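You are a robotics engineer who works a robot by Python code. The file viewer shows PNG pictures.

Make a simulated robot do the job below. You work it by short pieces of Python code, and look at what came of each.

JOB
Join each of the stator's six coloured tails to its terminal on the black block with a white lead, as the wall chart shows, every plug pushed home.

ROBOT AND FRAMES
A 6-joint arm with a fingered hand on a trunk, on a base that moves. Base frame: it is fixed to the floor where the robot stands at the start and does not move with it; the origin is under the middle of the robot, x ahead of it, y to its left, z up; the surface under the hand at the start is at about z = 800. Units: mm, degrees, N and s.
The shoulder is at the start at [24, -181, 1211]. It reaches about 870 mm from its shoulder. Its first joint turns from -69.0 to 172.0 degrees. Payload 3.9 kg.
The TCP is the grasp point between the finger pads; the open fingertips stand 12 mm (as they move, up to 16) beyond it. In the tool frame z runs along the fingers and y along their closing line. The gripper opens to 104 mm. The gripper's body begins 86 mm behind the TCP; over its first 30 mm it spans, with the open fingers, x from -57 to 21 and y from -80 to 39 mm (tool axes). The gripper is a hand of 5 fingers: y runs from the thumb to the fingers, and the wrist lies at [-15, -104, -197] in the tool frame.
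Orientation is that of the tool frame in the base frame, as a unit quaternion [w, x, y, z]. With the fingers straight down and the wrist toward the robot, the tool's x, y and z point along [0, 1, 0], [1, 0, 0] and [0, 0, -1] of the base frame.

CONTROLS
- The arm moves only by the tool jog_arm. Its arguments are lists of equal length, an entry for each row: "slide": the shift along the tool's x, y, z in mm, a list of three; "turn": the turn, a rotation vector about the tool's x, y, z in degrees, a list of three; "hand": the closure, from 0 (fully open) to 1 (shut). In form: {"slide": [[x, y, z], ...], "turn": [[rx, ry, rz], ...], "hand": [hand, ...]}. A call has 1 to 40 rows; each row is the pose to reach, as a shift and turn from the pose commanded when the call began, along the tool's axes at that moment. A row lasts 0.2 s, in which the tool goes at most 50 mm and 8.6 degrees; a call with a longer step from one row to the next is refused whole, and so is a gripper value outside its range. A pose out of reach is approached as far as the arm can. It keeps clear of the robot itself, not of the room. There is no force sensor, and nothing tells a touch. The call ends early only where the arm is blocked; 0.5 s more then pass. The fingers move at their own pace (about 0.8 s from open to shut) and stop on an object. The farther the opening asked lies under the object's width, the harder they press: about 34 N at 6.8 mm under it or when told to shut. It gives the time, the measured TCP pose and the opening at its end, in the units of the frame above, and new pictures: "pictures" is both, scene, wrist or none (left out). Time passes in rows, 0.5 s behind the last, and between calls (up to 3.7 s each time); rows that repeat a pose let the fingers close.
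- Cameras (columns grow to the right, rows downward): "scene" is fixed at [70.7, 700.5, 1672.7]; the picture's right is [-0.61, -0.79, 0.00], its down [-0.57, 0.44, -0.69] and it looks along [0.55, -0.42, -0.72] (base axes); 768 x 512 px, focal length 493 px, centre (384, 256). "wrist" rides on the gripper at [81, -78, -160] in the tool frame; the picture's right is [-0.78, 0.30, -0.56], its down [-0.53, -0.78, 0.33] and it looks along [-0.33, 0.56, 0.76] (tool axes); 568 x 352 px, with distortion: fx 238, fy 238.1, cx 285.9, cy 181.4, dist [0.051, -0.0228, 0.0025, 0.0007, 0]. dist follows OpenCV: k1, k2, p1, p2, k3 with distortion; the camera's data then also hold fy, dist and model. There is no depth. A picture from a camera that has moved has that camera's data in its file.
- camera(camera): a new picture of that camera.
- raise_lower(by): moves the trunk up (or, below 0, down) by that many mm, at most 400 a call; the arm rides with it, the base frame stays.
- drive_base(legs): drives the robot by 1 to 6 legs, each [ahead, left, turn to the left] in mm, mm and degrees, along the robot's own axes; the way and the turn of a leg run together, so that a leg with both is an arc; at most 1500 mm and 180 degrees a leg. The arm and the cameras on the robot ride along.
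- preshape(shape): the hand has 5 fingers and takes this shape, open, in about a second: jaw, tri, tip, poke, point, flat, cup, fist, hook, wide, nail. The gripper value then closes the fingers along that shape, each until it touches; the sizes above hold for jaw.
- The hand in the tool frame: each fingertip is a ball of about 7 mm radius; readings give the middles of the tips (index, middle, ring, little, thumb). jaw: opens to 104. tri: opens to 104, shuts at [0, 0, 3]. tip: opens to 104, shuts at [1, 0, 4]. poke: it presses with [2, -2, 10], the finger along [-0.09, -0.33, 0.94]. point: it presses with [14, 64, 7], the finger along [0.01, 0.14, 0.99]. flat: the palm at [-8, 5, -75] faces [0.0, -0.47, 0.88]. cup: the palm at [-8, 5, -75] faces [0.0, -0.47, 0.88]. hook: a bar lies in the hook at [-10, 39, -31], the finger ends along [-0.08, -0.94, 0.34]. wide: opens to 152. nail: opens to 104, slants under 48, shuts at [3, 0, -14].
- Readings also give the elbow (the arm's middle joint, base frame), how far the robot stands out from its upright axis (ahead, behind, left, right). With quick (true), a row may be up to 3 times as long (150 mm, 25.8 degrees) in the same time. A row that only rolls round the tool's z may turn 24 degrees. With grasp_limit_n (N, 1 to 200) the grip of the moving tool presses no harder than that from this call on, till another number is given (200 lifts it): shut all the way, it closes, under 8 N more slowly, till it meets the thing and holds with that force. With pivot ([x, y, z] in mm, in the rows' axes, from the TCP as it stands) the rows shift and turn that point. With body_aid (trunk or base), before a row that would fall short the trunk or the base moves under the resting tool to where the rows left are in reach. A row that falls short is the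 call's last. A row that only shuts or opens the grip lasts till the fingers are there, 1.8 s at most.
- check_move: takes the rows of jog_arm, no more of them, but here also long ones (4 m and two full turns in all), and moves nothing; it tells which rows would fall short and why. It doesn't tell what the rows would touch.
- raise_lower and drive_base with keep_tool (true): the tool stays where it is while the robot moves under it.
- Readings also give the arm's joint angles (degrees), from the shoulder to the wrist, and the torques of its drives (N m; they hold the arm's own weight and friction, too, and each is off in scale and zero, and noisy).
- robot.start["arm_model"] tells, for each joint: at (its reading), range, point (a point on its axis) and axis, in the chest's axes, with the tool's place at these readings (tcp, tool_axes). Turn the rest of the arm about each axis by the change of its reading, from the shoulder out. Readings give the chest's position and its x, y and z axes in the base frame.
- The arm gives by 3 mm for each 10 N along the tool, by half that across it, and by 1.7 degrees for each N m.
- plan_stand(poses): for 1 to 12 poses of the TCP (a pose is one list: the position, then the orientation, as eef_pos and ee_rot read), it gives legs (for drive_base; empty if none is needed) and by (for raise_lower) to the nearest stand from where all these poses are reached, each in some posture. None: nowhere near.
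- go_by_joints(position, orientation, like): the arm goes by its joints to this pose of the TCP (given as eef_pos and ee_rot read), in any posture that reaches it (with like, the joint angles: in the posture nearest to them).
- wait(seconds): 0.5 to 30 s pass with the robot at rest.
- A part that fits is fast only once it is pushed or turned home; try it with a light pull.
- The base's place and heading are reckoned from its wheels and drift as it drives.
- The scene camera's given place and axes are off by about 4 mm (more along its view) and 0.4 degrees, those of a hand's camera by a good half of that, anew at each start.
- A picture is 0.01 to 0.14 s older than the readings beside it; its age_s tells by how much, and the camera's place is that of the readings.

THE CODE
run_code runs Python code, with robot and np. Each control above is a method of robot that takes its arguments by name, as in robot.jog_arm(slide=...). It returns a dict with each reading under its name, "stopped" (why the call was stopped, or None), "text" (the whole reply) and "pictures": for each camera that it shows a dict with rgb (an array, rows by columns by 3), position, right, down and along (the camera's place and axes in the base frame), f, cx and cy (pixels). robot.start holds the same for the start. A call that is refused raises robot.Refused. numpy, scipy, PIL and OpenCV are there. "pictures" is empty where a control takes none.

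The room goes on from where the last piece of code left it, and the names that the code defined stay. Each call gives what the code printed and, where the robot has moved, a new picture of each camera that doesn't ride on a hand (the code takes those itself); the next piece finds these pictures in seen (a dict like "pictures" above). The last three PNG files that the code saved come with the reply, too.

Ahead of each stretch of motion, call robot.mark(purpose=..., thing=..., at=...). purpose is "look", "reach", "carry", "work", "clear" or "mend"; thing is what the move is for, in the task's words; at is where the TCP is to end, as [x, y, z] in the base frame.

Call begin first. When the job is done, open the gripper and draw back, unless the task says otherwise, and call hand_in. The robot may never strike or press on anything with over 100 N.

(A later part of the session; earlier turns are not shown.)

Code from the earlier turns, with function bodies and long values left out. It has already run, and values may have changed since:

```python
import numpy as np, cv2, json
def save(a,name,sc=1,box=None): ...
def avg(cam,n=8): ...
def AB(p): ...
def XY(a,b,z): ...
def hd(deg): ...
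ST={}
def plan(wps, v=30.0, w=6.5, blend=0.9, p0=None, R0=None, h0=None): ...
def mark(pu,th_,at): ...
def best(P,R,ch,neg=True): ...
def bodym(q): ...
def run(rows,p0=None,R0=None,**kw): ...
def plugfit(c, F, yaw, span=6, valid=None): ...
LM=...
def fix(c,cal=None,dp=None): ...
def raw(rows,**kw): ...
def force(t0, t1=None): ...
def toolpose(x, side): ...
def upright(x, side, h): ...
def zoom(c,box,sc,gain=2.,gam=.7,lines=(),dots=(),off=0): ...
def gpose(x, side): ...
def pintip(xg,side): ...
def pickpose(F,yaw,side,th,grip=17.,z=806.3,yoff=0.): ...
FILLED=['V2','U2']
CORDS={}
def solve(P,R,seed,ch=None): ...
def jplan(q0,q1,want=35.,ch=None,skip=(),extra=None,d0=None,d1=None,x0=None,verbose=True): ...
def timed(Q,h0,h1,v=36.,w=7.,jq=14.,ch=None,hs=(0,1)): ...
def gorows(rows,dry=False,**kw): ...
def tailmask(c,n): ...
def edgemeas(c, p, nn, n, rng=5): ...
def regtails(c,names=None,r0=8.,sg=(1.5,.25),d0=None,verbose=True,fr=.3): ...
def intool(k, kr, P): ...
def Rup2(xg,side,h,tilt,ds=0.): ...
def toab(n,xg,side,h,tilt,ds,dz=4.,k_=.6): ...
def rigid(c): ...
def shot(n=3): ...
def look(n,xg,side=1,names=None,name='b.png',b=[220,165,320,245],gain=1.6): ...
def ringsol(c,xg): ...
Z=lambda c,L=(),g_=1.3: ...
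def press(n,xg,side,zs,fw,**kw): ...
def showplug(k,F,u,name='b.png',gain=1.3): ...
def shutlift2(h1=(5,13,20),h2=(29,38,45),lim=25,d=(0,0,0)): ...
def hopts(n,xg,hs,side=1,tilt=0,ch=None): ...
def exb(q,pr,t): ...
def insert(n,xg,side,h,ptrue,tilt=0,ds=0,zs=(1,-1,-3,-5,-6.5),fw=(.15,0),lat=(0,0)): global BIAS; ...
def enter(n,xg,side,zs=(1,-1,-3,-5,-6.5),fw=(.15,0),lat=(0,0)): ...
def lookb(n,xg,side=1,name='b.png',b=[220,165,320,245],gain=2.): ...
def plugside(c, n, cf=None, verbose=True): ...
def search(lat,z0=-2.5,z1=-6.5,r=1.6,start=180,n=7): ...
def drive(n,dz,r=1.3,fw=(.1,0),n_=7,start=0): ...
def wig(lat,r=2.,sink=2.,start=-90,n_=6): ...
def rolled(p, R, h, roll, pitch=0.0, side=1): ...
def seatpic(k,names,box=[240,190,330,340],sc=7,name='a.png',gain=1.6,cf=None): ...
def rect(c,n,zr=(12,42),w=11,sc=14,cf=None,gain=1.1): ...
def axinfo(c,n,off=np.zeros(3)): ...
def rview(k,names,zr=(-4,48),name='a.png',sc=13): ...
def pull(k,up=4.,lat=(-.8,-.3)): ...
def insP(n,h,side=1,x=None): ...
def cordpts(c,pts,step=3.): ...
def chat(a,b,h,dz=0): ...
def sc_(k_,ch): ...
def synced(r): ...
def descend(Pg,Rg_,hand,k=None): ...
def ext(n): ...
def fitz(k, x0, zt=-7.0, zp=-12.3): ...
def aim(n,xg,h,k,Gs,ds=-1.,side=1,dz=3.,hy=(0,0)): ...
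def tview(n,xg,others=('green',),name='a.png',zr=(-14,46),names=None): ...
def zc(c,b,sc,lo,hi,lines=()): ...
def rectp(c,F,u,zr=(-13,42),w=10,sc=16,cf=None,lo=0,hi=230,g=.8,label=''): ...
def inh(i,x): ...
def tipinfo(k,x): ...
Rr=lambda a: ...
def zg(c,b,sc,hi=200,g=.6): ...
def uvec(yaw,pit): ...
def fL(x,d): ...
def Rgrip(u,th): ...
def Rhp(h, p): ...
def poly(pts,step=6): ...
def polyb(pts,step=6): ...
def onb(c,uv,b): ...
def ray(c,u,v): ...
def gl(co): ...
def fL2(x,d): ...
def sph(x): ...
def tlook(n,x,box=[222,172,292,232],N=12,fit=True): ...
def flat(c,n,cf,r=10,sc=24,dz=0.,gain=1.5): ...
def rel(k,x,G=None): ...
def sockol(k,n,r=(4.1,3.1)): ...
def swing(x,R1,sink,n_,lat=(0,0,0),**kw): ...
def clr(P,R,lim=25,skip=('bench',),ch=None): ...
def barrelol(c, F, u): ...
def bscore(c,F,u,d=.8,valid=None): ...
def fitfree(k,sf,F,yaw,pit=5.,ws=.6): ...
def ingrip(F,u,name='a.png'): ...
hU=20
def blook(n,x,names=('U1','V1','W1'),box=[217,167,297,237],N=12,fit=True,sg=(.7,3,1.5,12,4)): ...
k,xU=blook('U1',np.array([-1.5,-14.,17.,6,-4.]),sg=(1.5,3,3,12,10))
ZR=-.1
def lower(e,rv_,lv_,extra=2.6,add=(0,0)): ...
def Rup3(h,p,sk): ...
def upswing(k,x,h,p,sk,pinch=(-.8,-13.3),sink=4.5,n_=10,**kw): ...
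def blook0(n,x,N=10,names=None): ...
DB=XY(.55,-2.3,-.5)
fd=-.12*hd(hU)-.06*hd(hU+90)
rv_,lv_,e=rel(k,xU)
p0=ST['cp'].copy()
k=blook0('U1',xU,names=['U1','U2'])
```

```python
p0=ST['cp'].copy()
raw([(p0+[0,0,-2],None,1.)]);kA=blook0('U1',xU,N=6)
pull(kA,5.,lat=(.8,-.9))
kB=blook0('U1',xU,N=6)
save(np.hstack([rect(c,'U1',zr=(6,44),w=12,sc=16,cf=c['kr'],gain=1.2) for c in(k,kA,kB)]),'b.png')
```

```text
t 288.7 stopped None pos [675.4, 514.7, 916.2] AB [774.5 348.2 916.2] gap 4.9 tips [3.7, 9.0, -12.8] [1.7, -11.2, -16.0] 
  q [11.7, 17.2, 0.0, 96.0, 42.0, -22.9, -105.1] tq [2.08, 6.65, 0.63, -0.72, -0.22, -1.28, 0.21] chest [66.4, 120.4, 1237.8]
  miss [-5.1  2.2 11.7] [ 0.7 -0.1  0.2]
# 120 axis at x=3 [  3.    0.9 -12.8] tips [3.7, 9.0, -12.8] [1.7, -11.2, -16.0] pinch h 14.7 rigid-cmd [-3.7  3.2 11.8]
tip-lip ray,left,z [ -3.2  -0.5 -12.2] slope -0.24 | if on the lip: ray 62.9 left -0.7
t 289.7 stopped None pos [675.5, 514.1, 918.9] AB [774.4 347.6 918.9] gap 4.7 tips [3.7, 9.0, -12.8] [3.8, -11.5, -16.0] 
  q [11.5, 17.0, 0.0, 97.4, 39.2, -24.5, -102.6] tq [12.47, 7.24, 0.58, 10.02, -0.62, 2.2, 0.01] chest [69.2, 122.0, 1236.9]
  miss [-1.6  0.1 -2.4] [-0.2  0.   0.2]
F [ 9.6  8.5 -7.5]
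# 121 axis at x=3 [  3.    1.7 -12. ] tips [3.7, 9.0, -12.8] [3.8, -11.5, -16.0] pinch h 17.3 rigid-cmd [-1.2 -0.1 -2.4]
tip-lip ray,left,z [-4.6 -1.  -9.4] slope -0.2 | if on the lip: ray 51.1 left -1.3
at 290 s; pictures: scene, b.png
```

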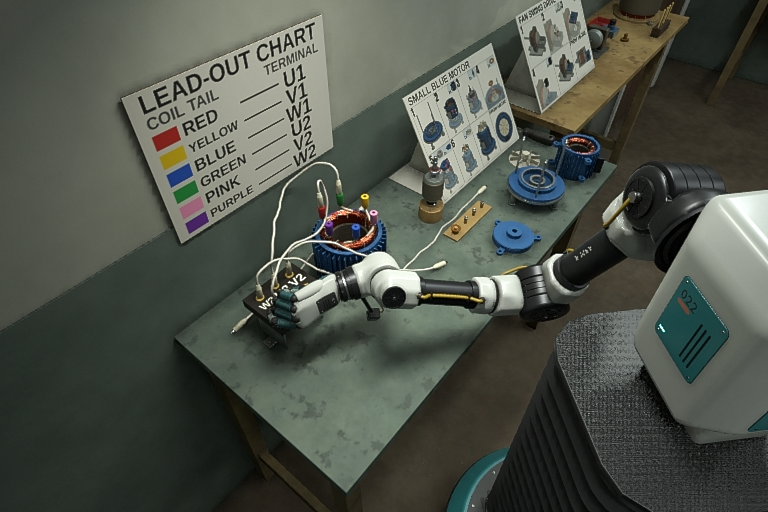

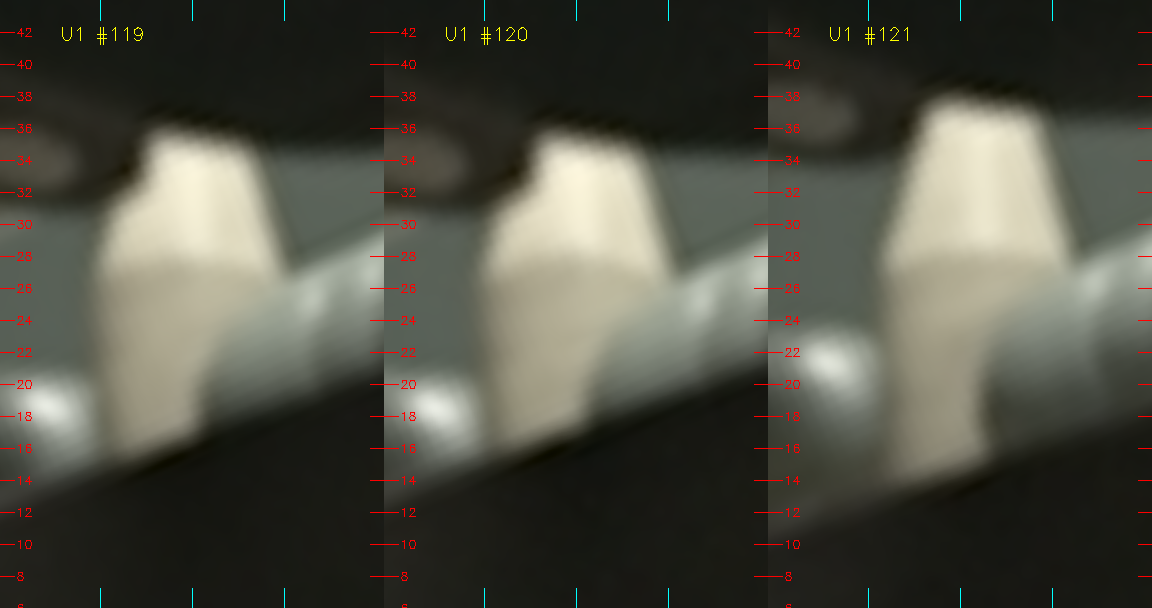

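```python
FILLED.append('U1')
s5=avg('scene',16);sf=fix(s5)
FR3,yR3,sc=plugfit(sf,XY(619.7,49.7,808),-128);print(AB(FR3),yR3,sc)
CORDS['W2']=polyb([(815,342,938),(812,335,975),(795,305,985),(770,268,965),(742,222,905),(712,160,850),(685,115,820),(645,78,808)])
CORDS['V2']=polyb([(815,262,938),(810,252,968),(795,225,980),(772,185,962),(735,125,915),(700,60,850),(675,10,815),(648,-22,806)])
for th in(-10,-5,0,5,10,15):
    print(th,[clr(*pickpose(FR3,yR3+dy,1,th,19),lim=14,skip=('bench','cord W2','cord V2')) for dy in(0,-10,-20)])
ch=ST['ch']
for h in(-55,-45,-35,-25):
    print(h,[clr(LM['purple']+[0,0,-10 if p<20 else 0]-Rhp(h,p)@np.array([31,-2,-14+28*np.sin(np.radians(min(p,8)))]),Rhp(h,p),lim=16,skip=('purple','cord W2')) for p in(-6,2,10,28)])
save(zoom(s5,[200,130,460,400],5,gain=1.1),'b.png')
```

```text
[620.7  55.7 808. ] -133.11880139310648 45.841755
-10 [(43, {}), (43, {}), (35, {})]
-5 [(34, {'stator': (10, 'flange2')}), (46, {}), (43, {})]
0 [(25, {'stator': (-2, 'flange2'), 'pink': (8, 'wrist')}), (36, {'stator': (9, 'flange')}), (46, {'stator': (12, 'palm')})]
5 [(17, {'stator': (-13, 'flange2'), 'yellow': (5, 'wrist'), 'pink': (-6, 'wrist')}), (28, {'stator': (-3, 'flange2'), 'pink': (13, 'flange2')}), (39, {'stator': (4, 'palm')})]
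10 [(10, {'stator': (-23, 'flange2'), 'yellow': (-9, 'wrist'), 'pink': (-19, 'wrist')}), (20, {'stator': (-15, 'flange2'), 'yellow': (4, 'wrist'), 'pink': (1, 'flange2')}), (30, {'stator': (-4, 'palm')})]
15 [(4, {'stator': (-29, 'flange2'), 'yellow': (-20, 'wrist'), 'pink': (-28, 'wrist'), 'blue': (5, 'W')}), (12, {'stator': (-26, 'flange2'), 'yellow': (-11, 'wrist'), 'pink': (-11, 'W')}), (22, {'stator': (-13, 'flange2'), 'yellow': (8, 'wrist'), 'pink': (2, 'W')})]
-55 [(28, {'blue': (11, 'tprox'), 'cord V2': (4, 'iMCP')}), (28, {'blue': (12, 'tIP'), 'cord V2': (11, 'iprox')}), (29, {'blue': (13, 'tIP')}), (36, {})]
-45 [(29, {'blue': (7, 'tprox'), 'cord V2': (5, 'iprox')}), (29, {'blue': (10, 'tprox'), 'cord V2': (11, 'iprox')}), (30, {'blue': (13, 'tprox')}), (39, {})]
-35 [(32, {'blue': (3, 'tMCP'), 'cord V2': (10, 'iprox')}), (32, {'blue': (8, 'tMCP'), 'cord V2': (14, 'iPIP')}), (33, {'blue': (12, 'tprox')}), (37, {})]
-25 [(28, {'blue': (0, 'tMCP'), 'cord V2': (11, 'iPIP')}), (32, {'blue': (6, 'tMCP'), 'cord V2': (14, 'iPIP')}), (38, {'blue': (11, 'tMCP')}), (33, {})]
at 290 s; pictures: b.png
```

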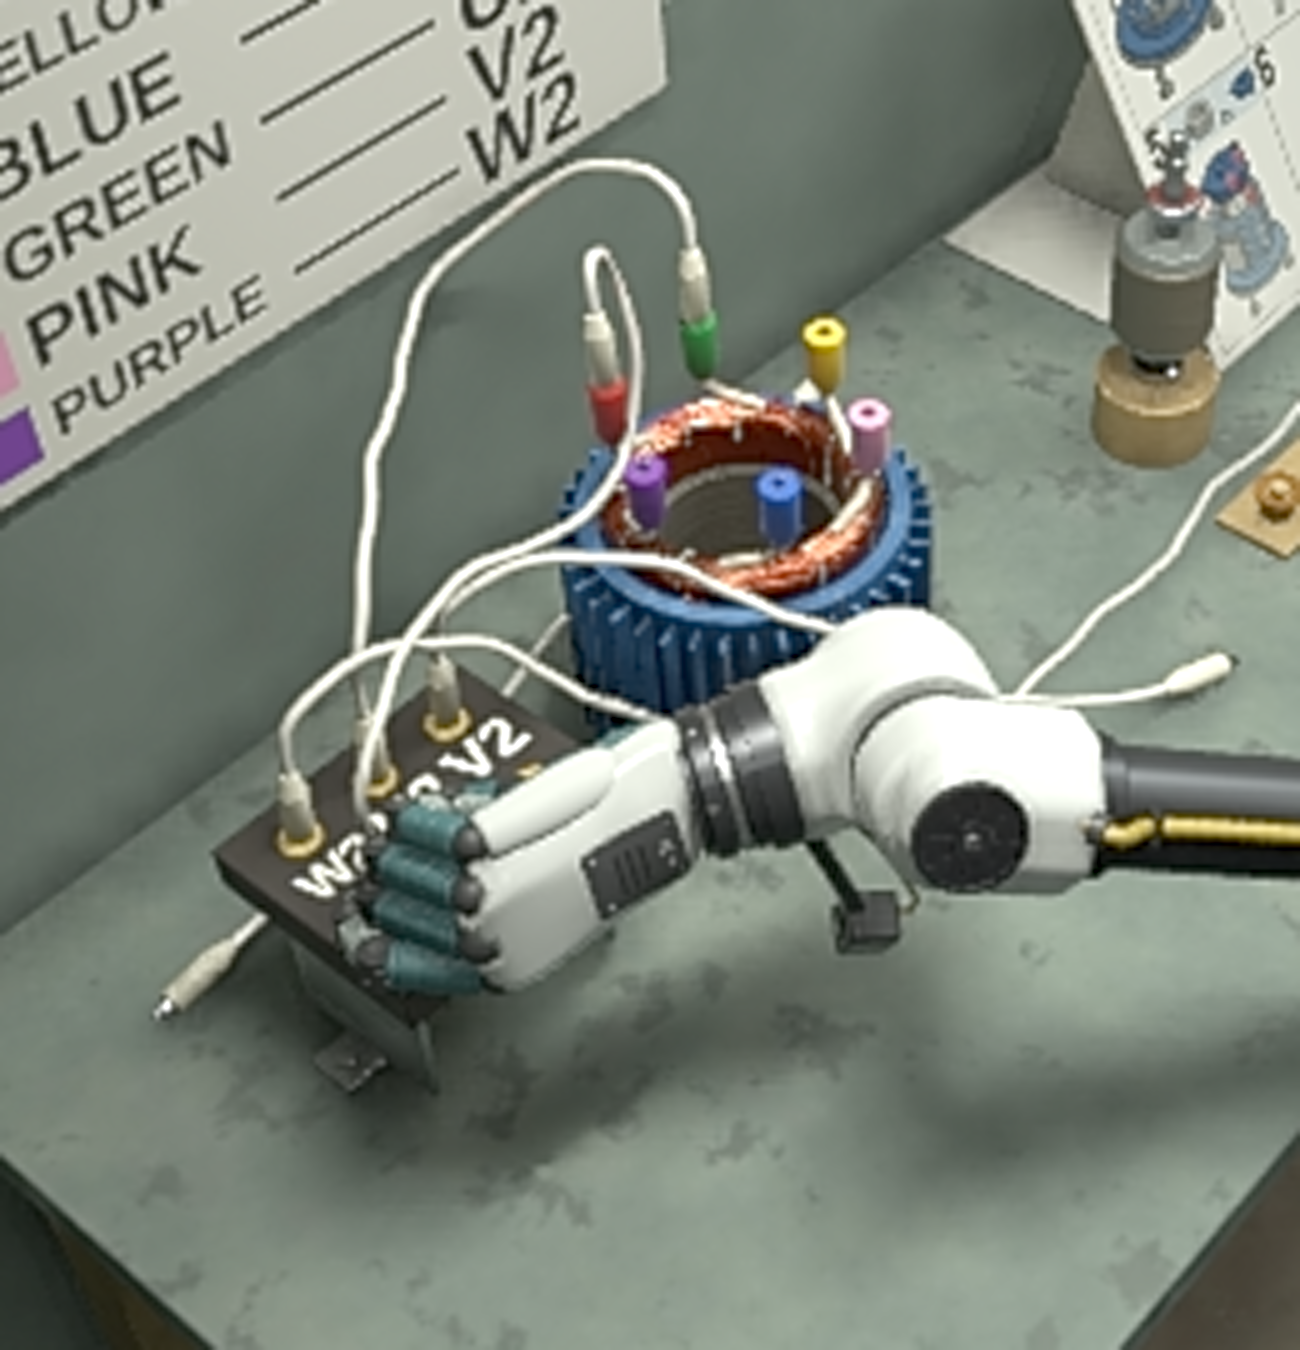

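```python
FR3=XY(617.5,48.5,808);yR3=-128
for th in(-3,0,3):print(th,[clr(*pickpose(FR3,yR3+dy,1,th,19),lim=16,skip=('bench','cord W2','cord V2')) for dy in(-4,-8,-12)])
tpp=np.array([31,-3,-13.])
for h in(10,0,-15,-30,-40):
    print(h,[clr(LM['purple']+[0,0,-10 if p<12 else -2]-Rhp(h,p)@tpp,Rhp(h,p),lim=15,skip=('purple','cord W2','cord V2')) for p in(3,8,18,30)])
Pg,Rg_=pickpose(FR3,yR3-9,1,0,19,z=806.5);Ph=Pg+[0,0,17]+XY(-4,-3,0)
p0=ST['cp'].copy();hh=hd(hU)
rows=[(p0+[0,0,-2.5],ST['cR'],.9),(p0+[0,0,-2.5],ST['cR'],.8),(p0+[0,0,-2.5],ST['cR'],.8)]
rows+=plan([(p0-hh*36+[0,0,8],None,.8,14),(XY(690,290,955),Rhp(26,30),.8),(XY(635,170,925),Rhp(38,62),.8),(XY(618,75,865),Rhp(43,84),.8),(Ph,Rg_,.8,18)],v=30,p0=p0+[0,0,-2.5],R0=ST['cR'],h0=.8)
Q=gorows(rows,dry=True);print([round(bodym(q)) for q in Q],Q[:,4].round(),Q[:,2].round())
```

```text
-3 [(31, {'stator': (10, 'flange2')}), (36, {'stator': (15, 'flange2')}), (40, {})]
0 [(26, {'stator': (3, 'flange2'), 'pink': (13, 'wrist')}), (30, {'stator': (7, 'flange2')}), (35, {'stator': (12, 'flange2')})]
3 [(21, {'stator': (-4, 'flange2'), 'yellow': (15, 'wrist'), 'pink': (5, 'wrist')}), (25, {'stator': (0, 'flange2'), 'pink': (13, 'wrist')}), (29, {'stator': (5, 'flange2')})]
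10 [(7, {'pink': (12, 'tmeta'), 'blue': (12, 'tmeta')}), (4, {}), (3, {}), (12, {})]
0 [(9, {'blue': (8, 'tmeta')}), (12, {'blue': (11, 'tmeta')}), (21, {}), (28, {})]
-15 [(25, {'blue': (6, 'tMCP')}), (29, {'blue': (10, 'tMCP')}), (32, {}), (31, {})]
-30 [(34, {'blue': (7, 'tMCP')}), (35, {'blue': (10, 'tMCP')}), (37, {}), (35, {})]
-40 [(30, {'blue': (10, 'tprox')}), (31, {'blue': (11, 'tprox')}), (35, {}), (40, {})]
rows 24 err 28.7 maxstep 87.1 margin 5.0 body 18.5 6 min|q6| 10.0 minq4 97.0 end [ -6.5  63.9  96.9 100.  -79.9 -85.8]
  near: {'block': (7, 'tIP', 0), 'plug U2': (27, 'tIP', 0), 'plug U1': (1, 'itip', 3), 'cord W2': (25, 'cDIP', 23), 'bench': (14, 'itip', 23), 'stator': (17, 'flange', 23), 'cord V2': (17, 'tIP', 23), 'pink': (29, 'flange2', 22)}
would fall short: row 14, 15, 16, 17, 18, 19, 20, 21, 22, 23, 24 (row 14: the arm can't take that pose from this posture; short by 9.0 mm and 2.0 degrees; another posture of the arm reaches the last pose; with body_aid the robot looks for a place from which the rows are in reach)
fingertips at the last pose, as now bent (base frame): [[589.0, 205.0, 823.0], [605.0, 208.0, 869.0], [616.0, 222.0, 875.0], [623.0, 231.0, 880.0], [605.0, 194.0, 826.0]]
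[21, 21, 21, 21, 20, 19, 18, 20, 24, 29, 36, 47, 61, 91, 111, 110, 104, 96, 96, 84, 73, 65, 61, 61] [-24. -24. -24. -24. -24. -25. -27. -33. -41. -48. -50. -47. -40. -13. -10. -17. -25. -35. -44. -56. -68. -75. -79. -80.] [ 97.  97.  97.  97.  99. 102. 105. 111. 116. 121. 124. 126. 126. 126. 118. 115. 115. 114. 108. 106. 103. 100.  97.  97.]
at 290 s; pictures: scene
```

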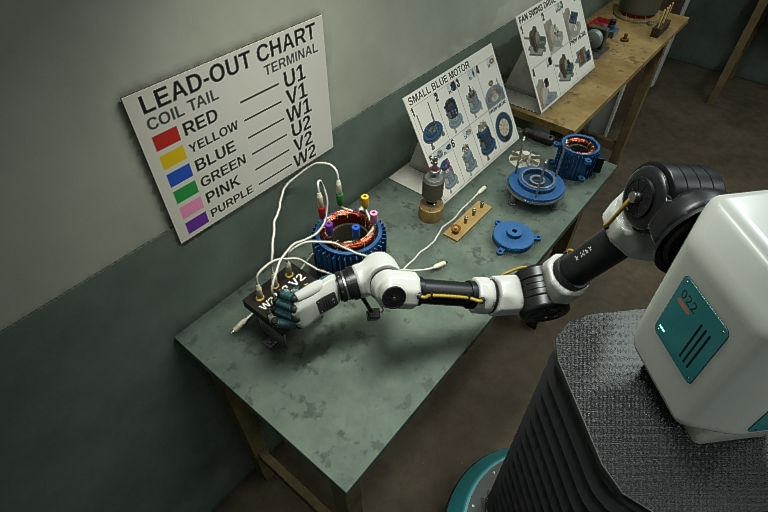

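```python
Pg,Rg_=pickpose(FR3,yR3-10,1,-1,19,z=806.5);Ph=Pg+[0,0,17]+XY(-4,-3,0)
CORDS['L1']=polyb([(763,342,938),(765,336,975),(775,305,1000),(790,260,992),(803,210,972),(812,165,972),(835,118,995),(870,105,1030),(862,118,1060),(842,130,1045)])
Pr=p0-hh*38+[0,0,10];qr=solve(Pr,ST['cR'],ST['q']);qh=best(Ph,Rg_,ch)[1];print(qr,qh)
Qp=jplan(qr,qh,want=30,d0=-hh+[0,0,.5],d1=[0,0,-1])
rows=[(p0+[0,0,-2.5],ST['cR'],.9),(p0+[0,0,-2.5],ST['cR'],.8),(p0+[0,0,-2.5],ST['cR'],.8)]
q00=solve(p0+[0,0,-2.5],ST['cR'],ST['q']);Qa=np.array([solve(p0+[0,0,-2.5]+(Pr-p0+[0,0,2.5])*t,ST['cR'],q00) for t in np.linspace(0,1,12)])
rows+=timed(np.vstack([Qa[:-1],Qp]),.8,.8,v=30,w=6.5,ch=ch)
Q=gorows(rows,dry=True);print([AB(r[0]).round().tolist() for r in rows[::3]]);print(AB(rows[-1][0]-Ph))
```

```text
[  5.8  15.9 105.6  31.8 -25.7 -96. ] [ -8.6  65.9  97.8 101.6 -76.4 -86. ]
via [ -0.   0.  25.  -3. -15.  -2.  -9.  25.  25.  -3. -22.   6.] cost 9.1
rows 23 err 0 maxstep 6.7 margin 23.0 body 19.0 4 min|q6| 24.0 minq4 97.0 end [ -8.6  65.9  97.8 101.6 -76.4 -86. ]
  near: {'block': (7, 'tIP', 0), 'plug U2': (27, 'tIP', 0), 'plug U1': (1, 'itip', 2), 'cord W2': (26, 'cDIP', 22), 'cord L1': (6, 'cDIP', 2), 'bench': (14, 'itip', 22), 'cord V2': (16, 'tIP', 21), 'stator': (19, 'flange', 22)}
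every row is in reach
fingertips at the last pose, as now bent (base frame): [[590.0, 205.0, 823.0], [606.0, 207.0, 870.0], [616.0, 220.0, 876.0], [624.0, 229.0, 881.0], [606.0, 193.0, 826.0]]
[[776.0, 347.0, 919.0], [771.0, 345.0, 921.0], [721.0, 325.0, 937.0], [685.0, 286.0, 914.0], [658.0, 227.0, 878.0], [641.0, 151.0, 848.0], [632.0, 78.0, 828.0], [631.0, 60.0, 812.0]]
[ 0.5 -0.5  0.7]
at 290 s; pictures: scene
```

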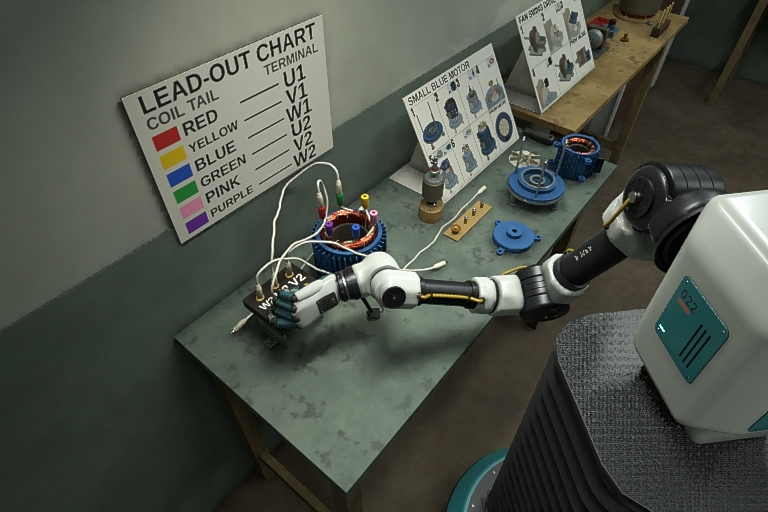

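```python
mark('clear','red tail\'s white lead: let go of the plug in U1',Pr)
run(rows[:8],ST['cp'],ST['cR']) if False else None
mark('reach','W2\'s white lead: its free plug',Pg)
run(rows,ST['cp'],ST['cR'])
k=shot(8)
F1,u1,y1,pt1=fitfree(k,None,FR3,yR3,0.);showplug(k,F1,u1)
s5=avg('scene',12);save(zoom(s5,[220,160,400,340],7,gain=1.1),'a.png')
```

```text
t 295.0 stopped None pos [599.7, 203.7, 812.3] AB [630.3  62.5 812.3] gap 21.4 tips [3.3, 18.3, -14.1] [2.4, -18.6, -14.4] 
  q [-9.0, 66.4, 0.0, 98.7, 102.0, -75.8, -85.4] tq [4.68, 15.07, 0.67, 2.64, 0.22, 0.27, -0.09] chest [70.7, 119.4, 1237.7]
  miss [-1.   2.2  2. ] [-0.   0.2  0.2]
F [613.8  49.3 808.1] yaw -132.9 pitch -0.3 scene shift [-0.  0.] 38.2
at 295 s; pictures: scene, b.png, a.png
```

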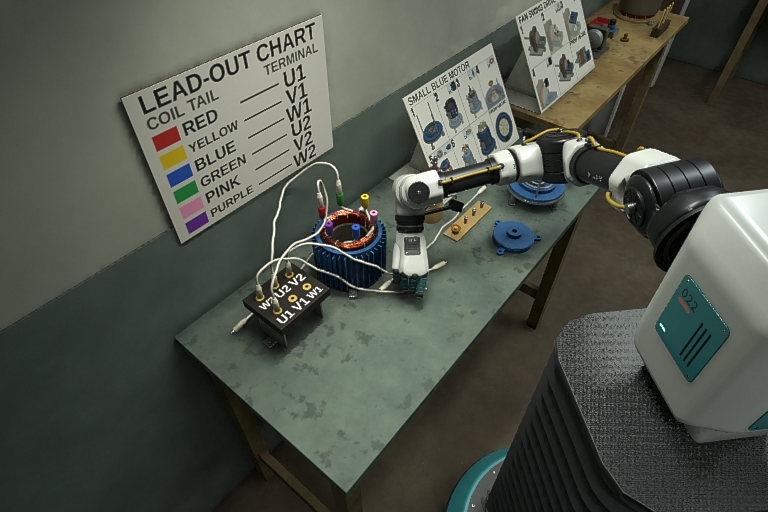

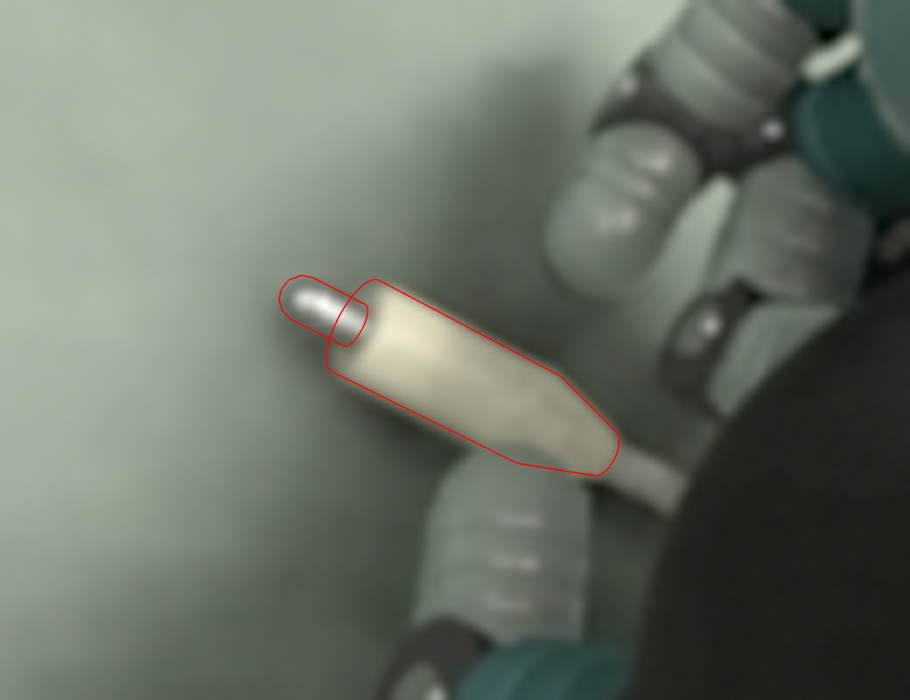

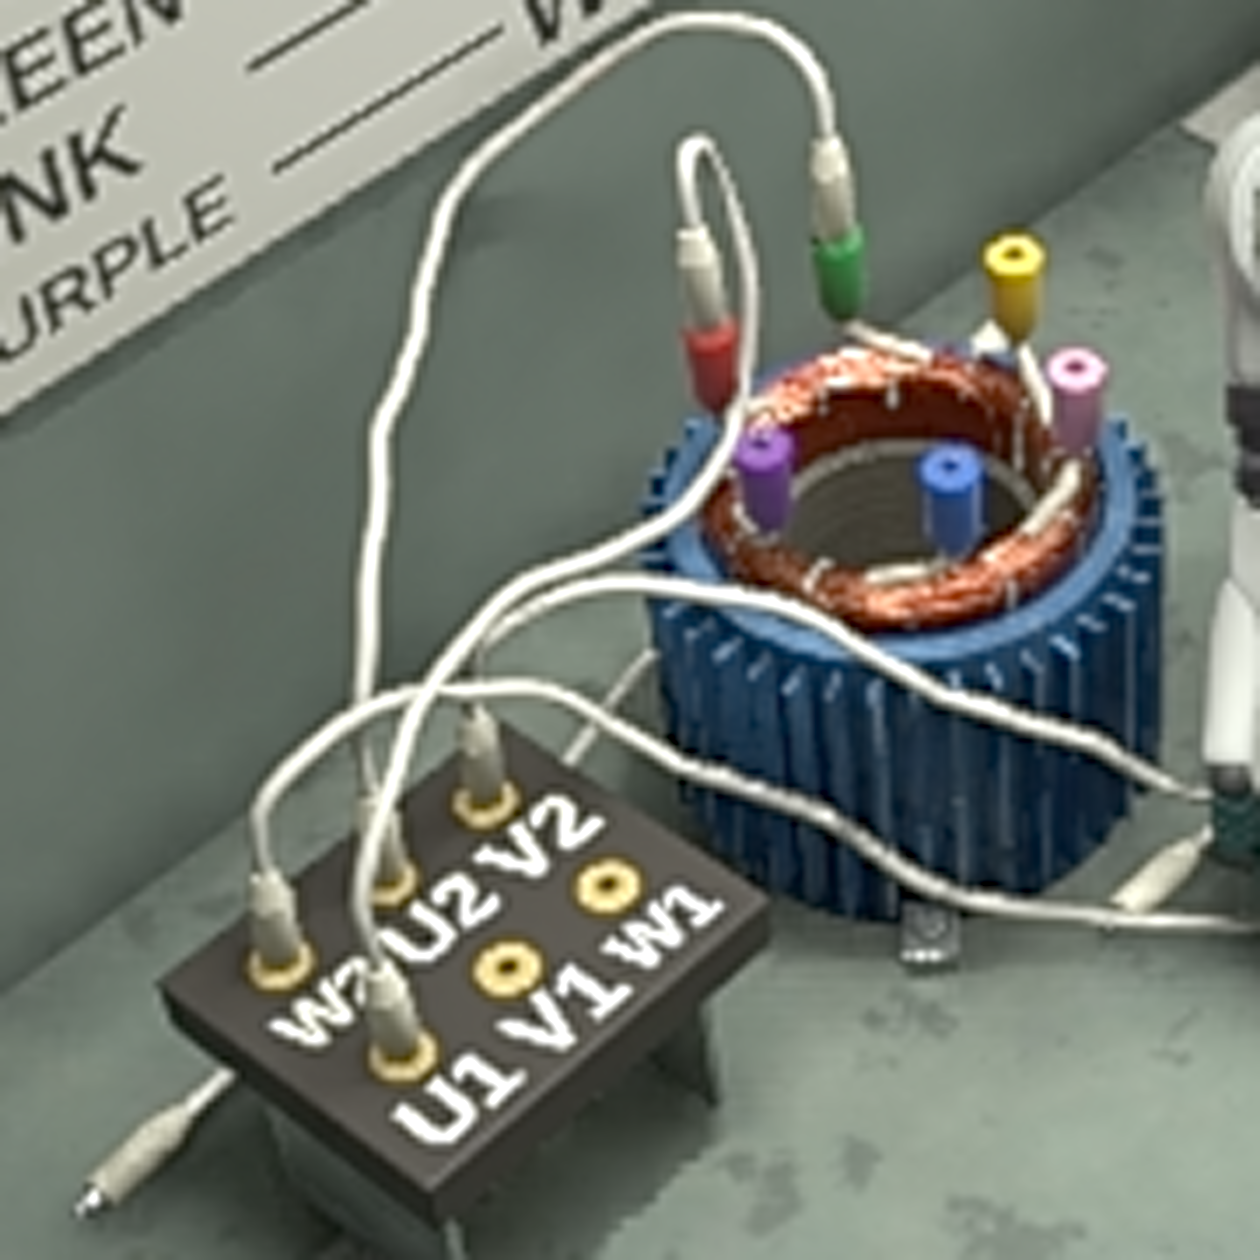

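```python
for th in(0,3,6):print(th,[clr(*pickpose(F1,y1+dy,1,th,19),lim=16,skip=('bench','cord W2','cord V2')) for dy in(-4,-8)])
Pg,Rg_=pickpose(F1,y1-8,1,2,19,z=806.8,yoff=-.5)
f=descend(Pg,Rg_,.8,k)
k=ingrip(F1,u1)
```

```text
0 [(32, {'stator': (11, 'flange2')}), (36, {'stator': (15, 'flange2')})]
3 [(27, {'stator': (3, 'flange2'), 'pink': (15, 'wrist')}), (31, {'stator': (8, 'flange2')})]
6 [(22, {'stator': (-4, 'flange2'), 'pink': (6, 'wrist')}), (26, {'stator': (1, 'flange2'), 'pink': (15, 'wrist')})]
t 296.1 stopped None pos [598.8, 205.3, 792.9] AB [629.7  64.2 792.9] gap 21.7 tips [3.3, 18.3, -14.1] [2.4, -18.6, -14.4] 
  q [-5.2, 60.0, 0.0, 95.2, 96.3, -80.8, -82.5] tq [4.71, 13.83, 0.62, 2.06, -0.23, 0.19, -0.13] chest [69.6, 119.3, 1236.4]
  miss [-2.   2.4  2. ] [ 0.1 -0.   0.3]
F [-0.6  0.5  2.9] G [627.5  62.5 807. ] want [628.3  61.7 806.8]
axis at x=3 [  3.    1.4 -14.9] grip 19.5 pitch 1.5 skew -7.8
at 296 s; pictures: scene, a.png
```

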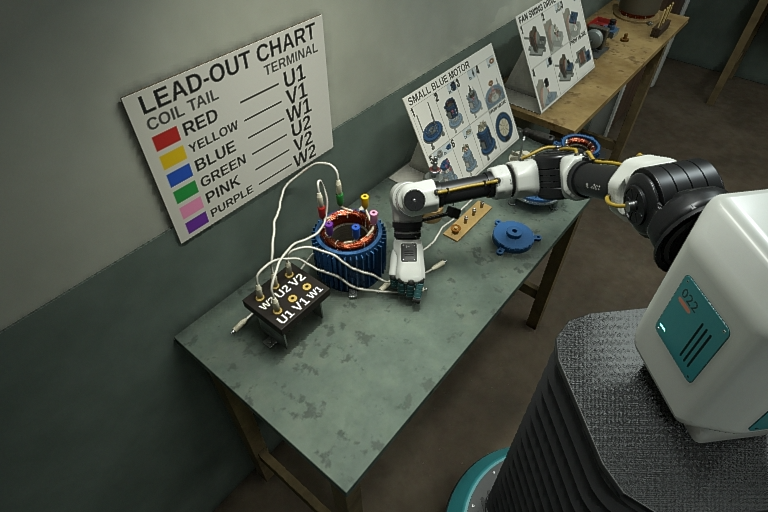

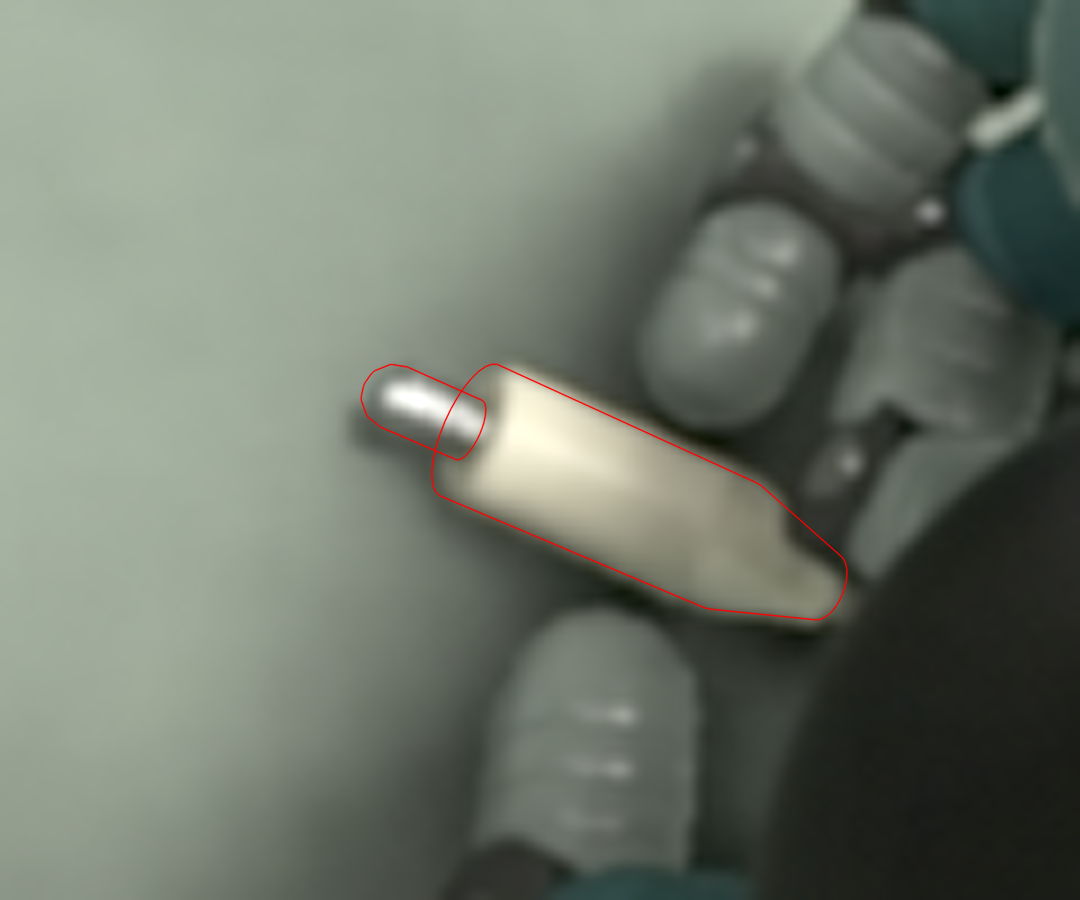

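```python
import inspect
print(ZR,FILLED,{k:np.round(v) for k,v in CORDS.items()})
print(ST['q'],AB(ST['cp']),AB(ST['p']))
```

```text
-0.1 ['V2', 'U2', 'green', 'W2', 'red', 'U1'] {'V2': array([[815., 262., 938.],
       [814., 260., 944.],
       [813., 258., 949.],
       [812., 256., 955.],
       [811., 255., 960.],
       [810., 253., 966.],
       [808., 249., 969.],
       [805., 244., 972.],
       [803., 239., 974.],
       [800., 234., 976.],
       [797., 229., 978.],
       [795., 224., 980.],
       [792., 219., 978.],
       [789., 215., 975.],
       [786., 210., 973.],
       [783., 205., 971.],
       [781., 200., 969.],
       [778., 195., 967.],
       [775., 190., 964.],
       [772., 186., 962.],
       [770., 181., 959.],
       [767., 177., 956.],
       [764., 173., 952.],
       [762., 168., 949.],
       [759., 164., 946.],
       [757., 160., 942.],
       [754., 156., 939.],
       [751., 151., 936.],
       [749., 147., 932.],
       [746., 143., 929.],
       [743., 139., 926.],
       [741., 134., 922.],
       [738., 130., 919.],
       [736., 126., 916.],
       [733., 122., 912.],
       [731., 118., 908.],
       [729., 114., 904.],
       [727., 110., 900.],
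       [725., 106., 896.],
       [723., 102., 892.],
       [721.,  98., 888.],
       [718.,  94., 884.],
       [716.,  90., 880.],
       [714.,  86., 876.],
       [712.,  82., 872.],
       [710.,  78., 868.],
       [708.,  74., 864.],
       [706.,  70., 860.],
       [703.,  66., 856.],
       [701.,  62., 852.],
       [699.,  58., 849.],
       [697.,  54., 846.],
       [695.,  49., 842.],
       [692.,  45., 839.],
       [690.,  40., 836.],
       [688.,  36., 833.],
       [686.,  31., 830.],
       [683.,  26., 827.],
       [681.,  22., 823.],
       [679.,  17., 820.],
       [676.,  13., 817.],
       [674.,   8., 815.],
       [670.,   4., 813.],
       [666.,  -1., 812.],
       [662.,  -5., 811.],
       [658., -10., 809.],
       [655., -14., 808.],
       [651., -19., 807.]]), 'G': array([[ 815.,  302.,  935.],
       [ 816.,  301.,  941.],
       [ 817.,  300.,  947.],
       [ 818.,  300.,  953.],
       [ 819.,  299.,  958.],
       [ 820.,  298.,  964.],
       [ 824.,  296.,  968.],
       [ 828.,  293.,  971.],
       [ 833.,  290.,  974.],
       [ 837.,  288.,  977.],
       [ 842.,  285.,  980.],
       [ 846.,  282.,  983.],
       [ 851.,  279.,  985.],
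       [ 855.,  276.,  987.],
       [ 859.,  272.,  989.],
       [ 864.,  268.,  991.],
       [ 868.,  265.,  993.],
       [ 872.,  261.,  995.],
       [ 877.,  257.,  996.],
       [ 881.,  253.,  998.],
       [ 885.,  250., 1000.],
       [ 887.,  244., 1002.],
       [ 889.,  239., 1004.],
       [ 891.,  233., 1006.],
       [ 892.,  228., 1007.],
       [ 894.,  222., 1009.],
       [ 896.,  217., 1011.],
       [ 898.,  212., 1013.],
       [ 900.,  206., 1015.],
       [ 901.,  201., 1016.],
       [ 903.,  195., 1018.],
       [ 905.,  190., 1020.],
       [ 904.,  184., 1022.],
       [ 903.,  179., 1025.],
       [ 901.,  174., 1027.],
       [ 900.,  168., 1029.],
       [ 899.,  163., 1032.],
       [ 898.,  157., 1034.],
       [ 897.,  152., 1036.],
       [ 896.,  147., 1039.],
       [ 895.,  141., 1041.],
       [ 893.,  136., 1043.],
       [ 892.,  130., 1046.],
       [ 891.,  125., 1048.],
       [ 890.,  120., 1050.],
       [ 886.,  115., 1051.],
       [ 882.,  111., 1052.],
       [ 878.,  106., 1053.],
       [ 874.,  102., 1055.],
       [ 870.,   97., 1056.],
       [ 866.,   93., 1057.],
       [ 862.,   88., 1058.],
       [ 859.,   84., 1059.],
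       [ 855.,   80., 1060.],
       [ 853.,   79., 1054.],
       [ 851.,   78., 1048.],
       [ 849.,   77., 1043.],
       [ 847.,   77., 1037.],
       [ 845.,   76., 1031.],
       [ 843.,   75., 1026.],
       [ 841.,   74., 1020.]]), 'W2': array([[815., 342., 938.],
       [815., 341., 944.],
       [814., 340., 950.],
       [814., 339., 956.],
       [813., 338., 962.],
       [813., 336., 967.],
       [812., 335., 973.],
       [810., 331., 976.],
       [807., 326., 978.],
       [804., 321., 980.],
       [801., 316., 981.],
       [799., 311., 983.],
       [796., 306., 985.],
       [793., 302., 983.],
       [790., 297., 981.],
       [787., 293., 978.],
       [784., 288., 976.],
       [781., 284., 973.],
       [777., 279., 971.],
       [774., 275., 969.],
       [771., 270., 966.],
       [769., 266., 962.],
       [767., 263., 958.],
       [765., 259., 954.],
       [763., 256., 949.],
       [760., 252., 945.],
       [758., 249., 940.],
       [756., 246., 936.],
       [754., 242., 931.],
       [752., 239., 927.],
       [750., 235., 922.],
       [748., 232., 918.],
       [746., 228., 913.],
       [744., 225., 909.],
       [742., 221., 905.],
       [740., 217., 901.],
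       [738., 213., 897.],
       [736., 209., 893.],
       [734., 205., 890.],
       [732., 200., 886.],
       [729., 196., 882.],
       [727., 192., 878.],
       [725., 188., 875.],
       [723., 183., 871.],
       [721., 179., 867.],
       [719., 175., 863.],
       [717., 171., 860.],
       [715., 167., 856.],
       [713., 162., 852.],
       [711., 158., 849.],
       [708., 154., 846.],
       [705., 149., 843.],
       [703., 145., 840.],
       [700., 140., 837.],
       [697., 136., 834.],
       [695., 131., 831.],
       [692., 127., 828.],
       [689., 122., 825.],
       [687., 118., 822.],
       [683., 114., 820.],
       [679., 110., 818.],
       [675., 106., 817.],
       [671., 102., 816.],
       [666.,  98., 814.],
       [662.,  94., 813.],
       [658.,  90., 812.],
       [653.,  86., 810.],
       [649.,  82., 809.]]), 'L1': array([[ 763.,  342.,  938.],
       [ 763.,  341.,  944.],
       [ 764.,  340.,  950.],
       [ 764.,  339.,  956.],
       [ 764.,  338.,  962.],
       [ 765.,  337.,  968.],
       [ 765.,  336.,  973.],
       [ 766.,  333.,  978.],
       [ 768.,  328.,  981.],
       [ 769.,  324.,  985.],
       [ 770.,  319.,  989.],
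       [ 772.,  315.,  992.],
       [ 773.,  310.,  996.],
       [ 775.,  305., 1000.],
       [ 777.,  300.,  999.],
       [ 779.,  294.,  998.],
       [ 780.,  289.,  997.],
       [ 782.,  283.,  996.],
       [ 784.,  277.,  995.],
       [ 786.,  272.,  994.],
       [ 788.,  266.,  993.],
       [ 790.,  261.,  992.],
       [ 791.,  255.,  990.],
       [ 793.,  250.,  988.],
       [ 794.,  244.,  986.],
       [ 795.,  239.,  984.],
       [ 797.,  234.,  981.],
       [ 798.,  228.,  979.],
       [ 800.,  223.,  977.],
       [ 801.,  217.,  975.],
       [ 803.,  212.,  973.],
       [ 804.,  206.,  972.],
       [ 805.,  200.,  972.],
       [ 806.,  194.,  972.],
       [ 807.,  189.,  972.],
       [ 808.,  183.,  972.],
       [ 810.,  177.,  972.],
       [ 811.,  171.,  972.],
       [ 812.,  165.,  972.],
       [ 814.,  160.,  974.],
       [ 817.,  155.,  977.],
       [ 819.,  150.,  979.],
       [ 822.,  145.,  982.],
       [ 824.,  140.,  984.],
       [ 826.,  135.,  986.],
       [ 829.,  130.,  989.],
       [ 831.,  126.,  991.],
       [ 834.,  121.,  994.],
       [ 837.,  117.,  997.],
       [ 841.,  116., 1001.],
       [ 845.,  114., 1005.],
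       [ 849.,  113., 1009.],
       [ 853.,  111., 1013.],
       [ 857.,  110., 1017.],
       [ 862.,  108., 1022.],
       [ 866.,  107., 1026.],
       [ 870.,  105., 1030.],
       [ 869.,  107., 1035.],
       [ 867.,  110., 1040.],
       [ 866.,  112., 1046.],
       [ 864.,  114., 1051.],
       [ 863.,  116., 1056.],
       [ 861.,  119., 1059.],
       [ 856.,  121., 1056.],
       [ 852.,  124., 1052.],
       [ 848.,  127., 1049.],
       [ 843.,  129., 1046.]])}
[ -5.2  60.   95.2  96.3 -80.8 -82.5] [631.2  61.5 790.9] [629.7  64.2 792.9]
at 296 s; pictures: none, as the robot has not moved
```

```python
r=robot.camera(camera='scene');im=r['pictures']['scene']['rgb']
save(cv2.resize(im,None,fx=2,fy=2,interpolation=cv2.INTER_CUBIC),'a.png')
r=robot.camera(camera='wrist');im=r['pictures']['wrist']['rgb']
save(cv2.resize(im,None,fx=2.5,fy=2.5,interpolation=cv2.INTER_CUBIC),'b.png')
```

```text
at 296 s; pictures: a.png, b.png
```

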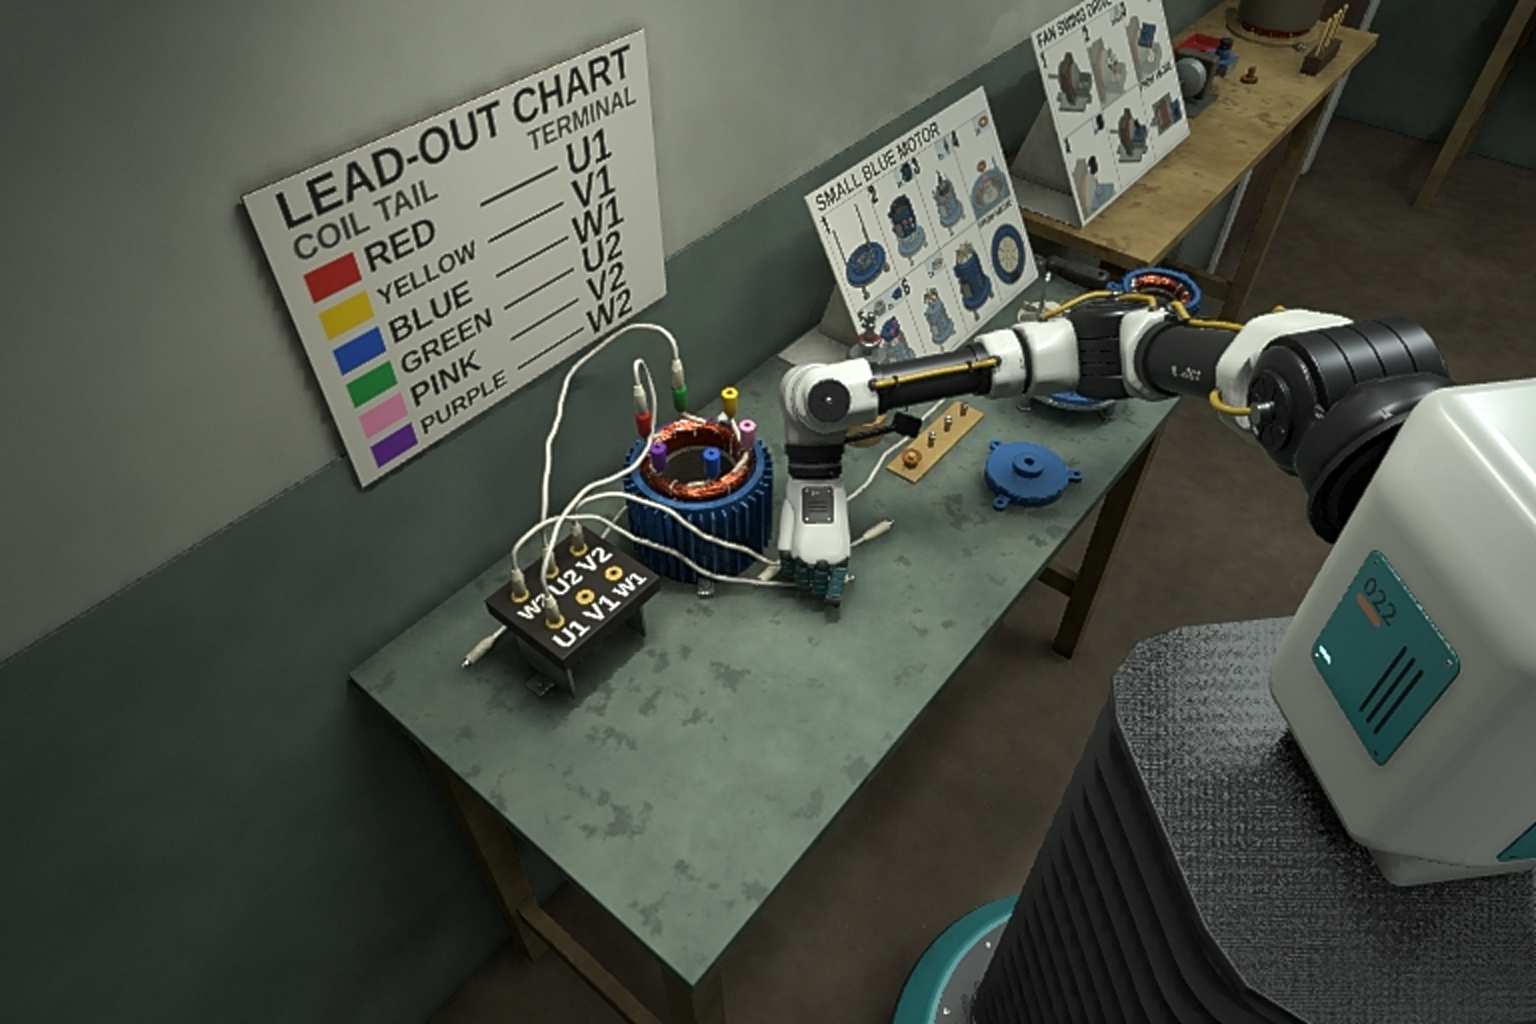

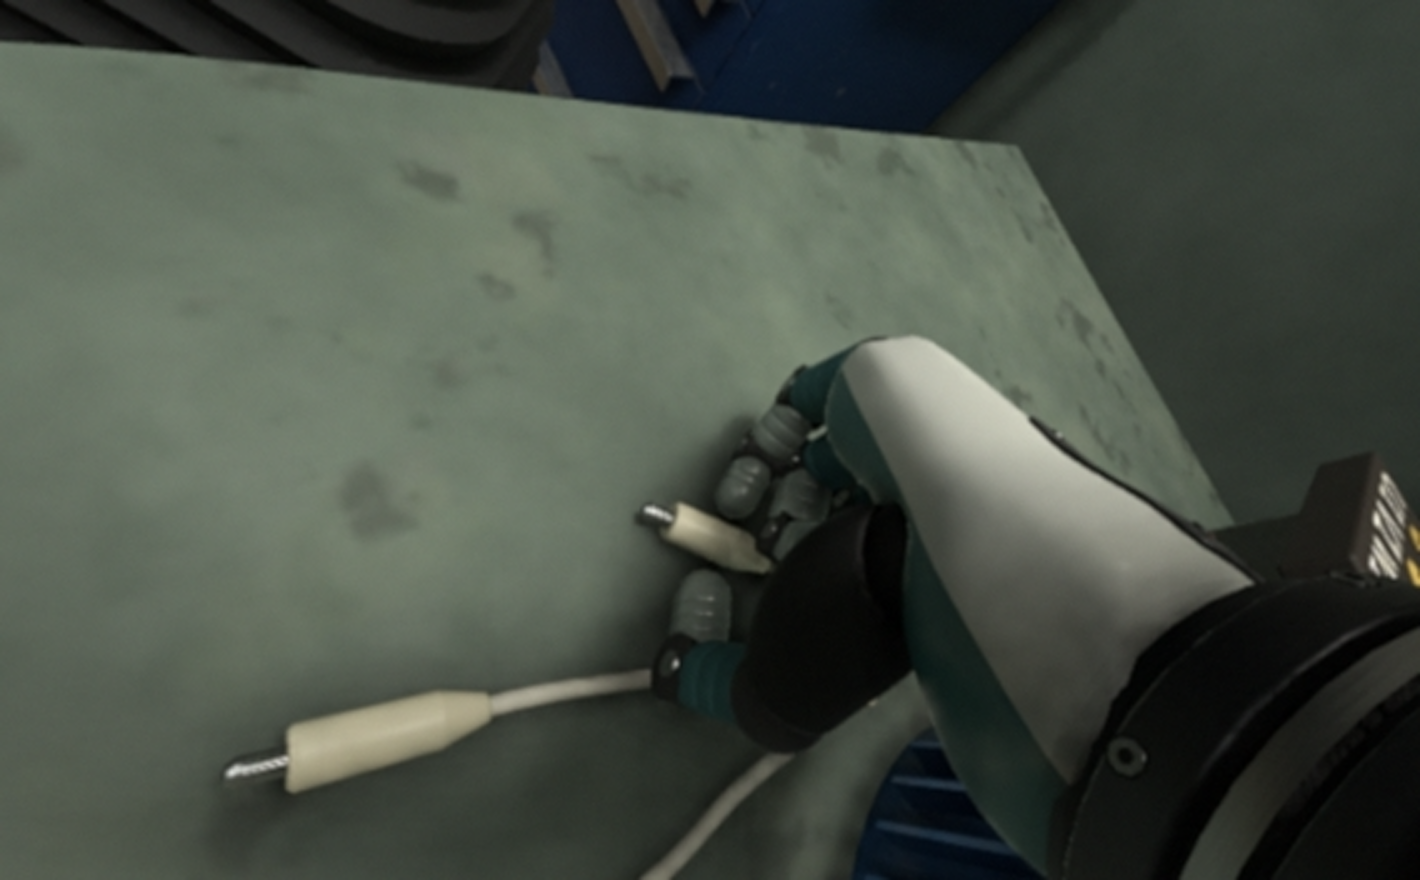

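```python
ZR=1.1
xg=np.array([-.5,-14.3,18,1.5,-5.])
def hoverpose(n,x,h,p,up=13.):
    R=Rhp(h,p);return LM[n]+[0,0,ZR+up]-R@pintip(x,1),R
def seatpose(n,x,h,p,sk,dz=0):
    R=Rup3(h,p,sk);F,u=toolpose(gpose(x,1),1);return LM[n]+[0,0,ZR+dz]-R@F,R
for h in(10,0,-10,-20,-30,-40):
    print(h,'hover',clr(*hoverpose('purple',xg,h,30)),'touch',clr(*hoverpose('purple',xg,h,30,-2)))
    for p in(2,8):print('    seat',p,clr(*seatpose('purple',xg,h,p,-3)))
```

```text
10 hover (10, {'plug red': (17, 'tIP')}) touch (14, {'red': (25, 'tIP'), 'purple': (19, 'ttip'), 'plug red': (17, 'tIP'), 'cord L1': (17, 'tIP')})
    seat 2 (9, {'pink': (9, 'tmeta'), 'blue': (12, 'tmeta'), 'purple': (13, 'ttip'), 'cord L1': (24, 'tIP')})
    seat 8 (5, {'pink': (14, 'tmeta'), 'blue': (15, 'tmeta'), 'purple': (13, 'ttip'), 'cord L1': (23, 'tIP')})
0 hover (30, {'plug red': (24, 'tIP')}) touch (30, {'purple': (19, 'ttip'), 'plug red': (24, 'tIP'), 'cord L1': (22, 'tIP')})
    seat 2 (9, {'pink': (19, 'tmeta'), 'blue': (7, 'tmeta'), 'purple': (13, 'ttip'), 'cord V2': (24, 'imid')})
    seat 8 (11, {'pink': (22, 'tmeta'), 'blue': (11, 'tmeta'), 'purple': (13, 'ttip'), 'cord V2': (25, 'imid')})
-10 hover (29, {}) touch (30, {'purple': (19, 'ttip'), 'cord L1': (24, 'ttip')})
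    seat 2 (18, {'blue': (4, 'tMCP'), 'purple': (13, 'ttip'), 'cord V2': (21, 'iPIP'), 'cord L1': (25, 'iDIP')})
    seat 8 (23, {'blue': (9, 'tMCP'), 'purple': (13, 'ttip'), 'cord V2': (23, 'iPIP'), 'cord L1': (24, 'iDIP')})
-20 hover (31, {}) touch (32, {'purple': (19, 'ttip')})
    seat 2 (27, {'blue': (4, 'tMCP'), 'purple': (13, 'ttip'), 'cord V2': (18, 'iPIP'), 'cord L1': (22, 'iPIP')})
    seat 8 (32, {'blue': (8, 'tMCP'), 'purple': (13, 'ttip'), 'cord V2': (20, 'iPIP'), 'cord L1': (23, 'iPIP')})
-30 hover (34, {}) touch (35, {'purple': (19, 'ttip'), 'cord L1': (24, 'itip')})
    seat 2 (34, {'blue': (5, 'tMCP'), 'purple': (13, 'ttip'), 'cord V2': (17, 'iPIP'), 'cord L1': (19, 'iPIP')})
    seat 8 (35, {'blue': (8, 'tMCP'), 'purple': (13, 'ttip'), 'cord V2': (20, 'iPIP'), 'cord L1': (22, 'iPIP')})
-40 hover (39, {}) touch (40, {'purple': (19, 'ttip'), 'cord L1': (22, 'itip')})
    seat 2 (30, {'blue': (8, 'tprox'), 'purple': (13, 'ttip'), 'cord V2': (16, 'iprox'), 'cord L1': (19, 'iprox')})
    seat 8 (31, {'blue': (10, 'tprox'), 'purple': (13, 'ttip'), 'cord V2': (19, 'iprox'), 'cord L1': (22, 'iprox')})
at 296 s; pictures: none, as the robot has not moved
```

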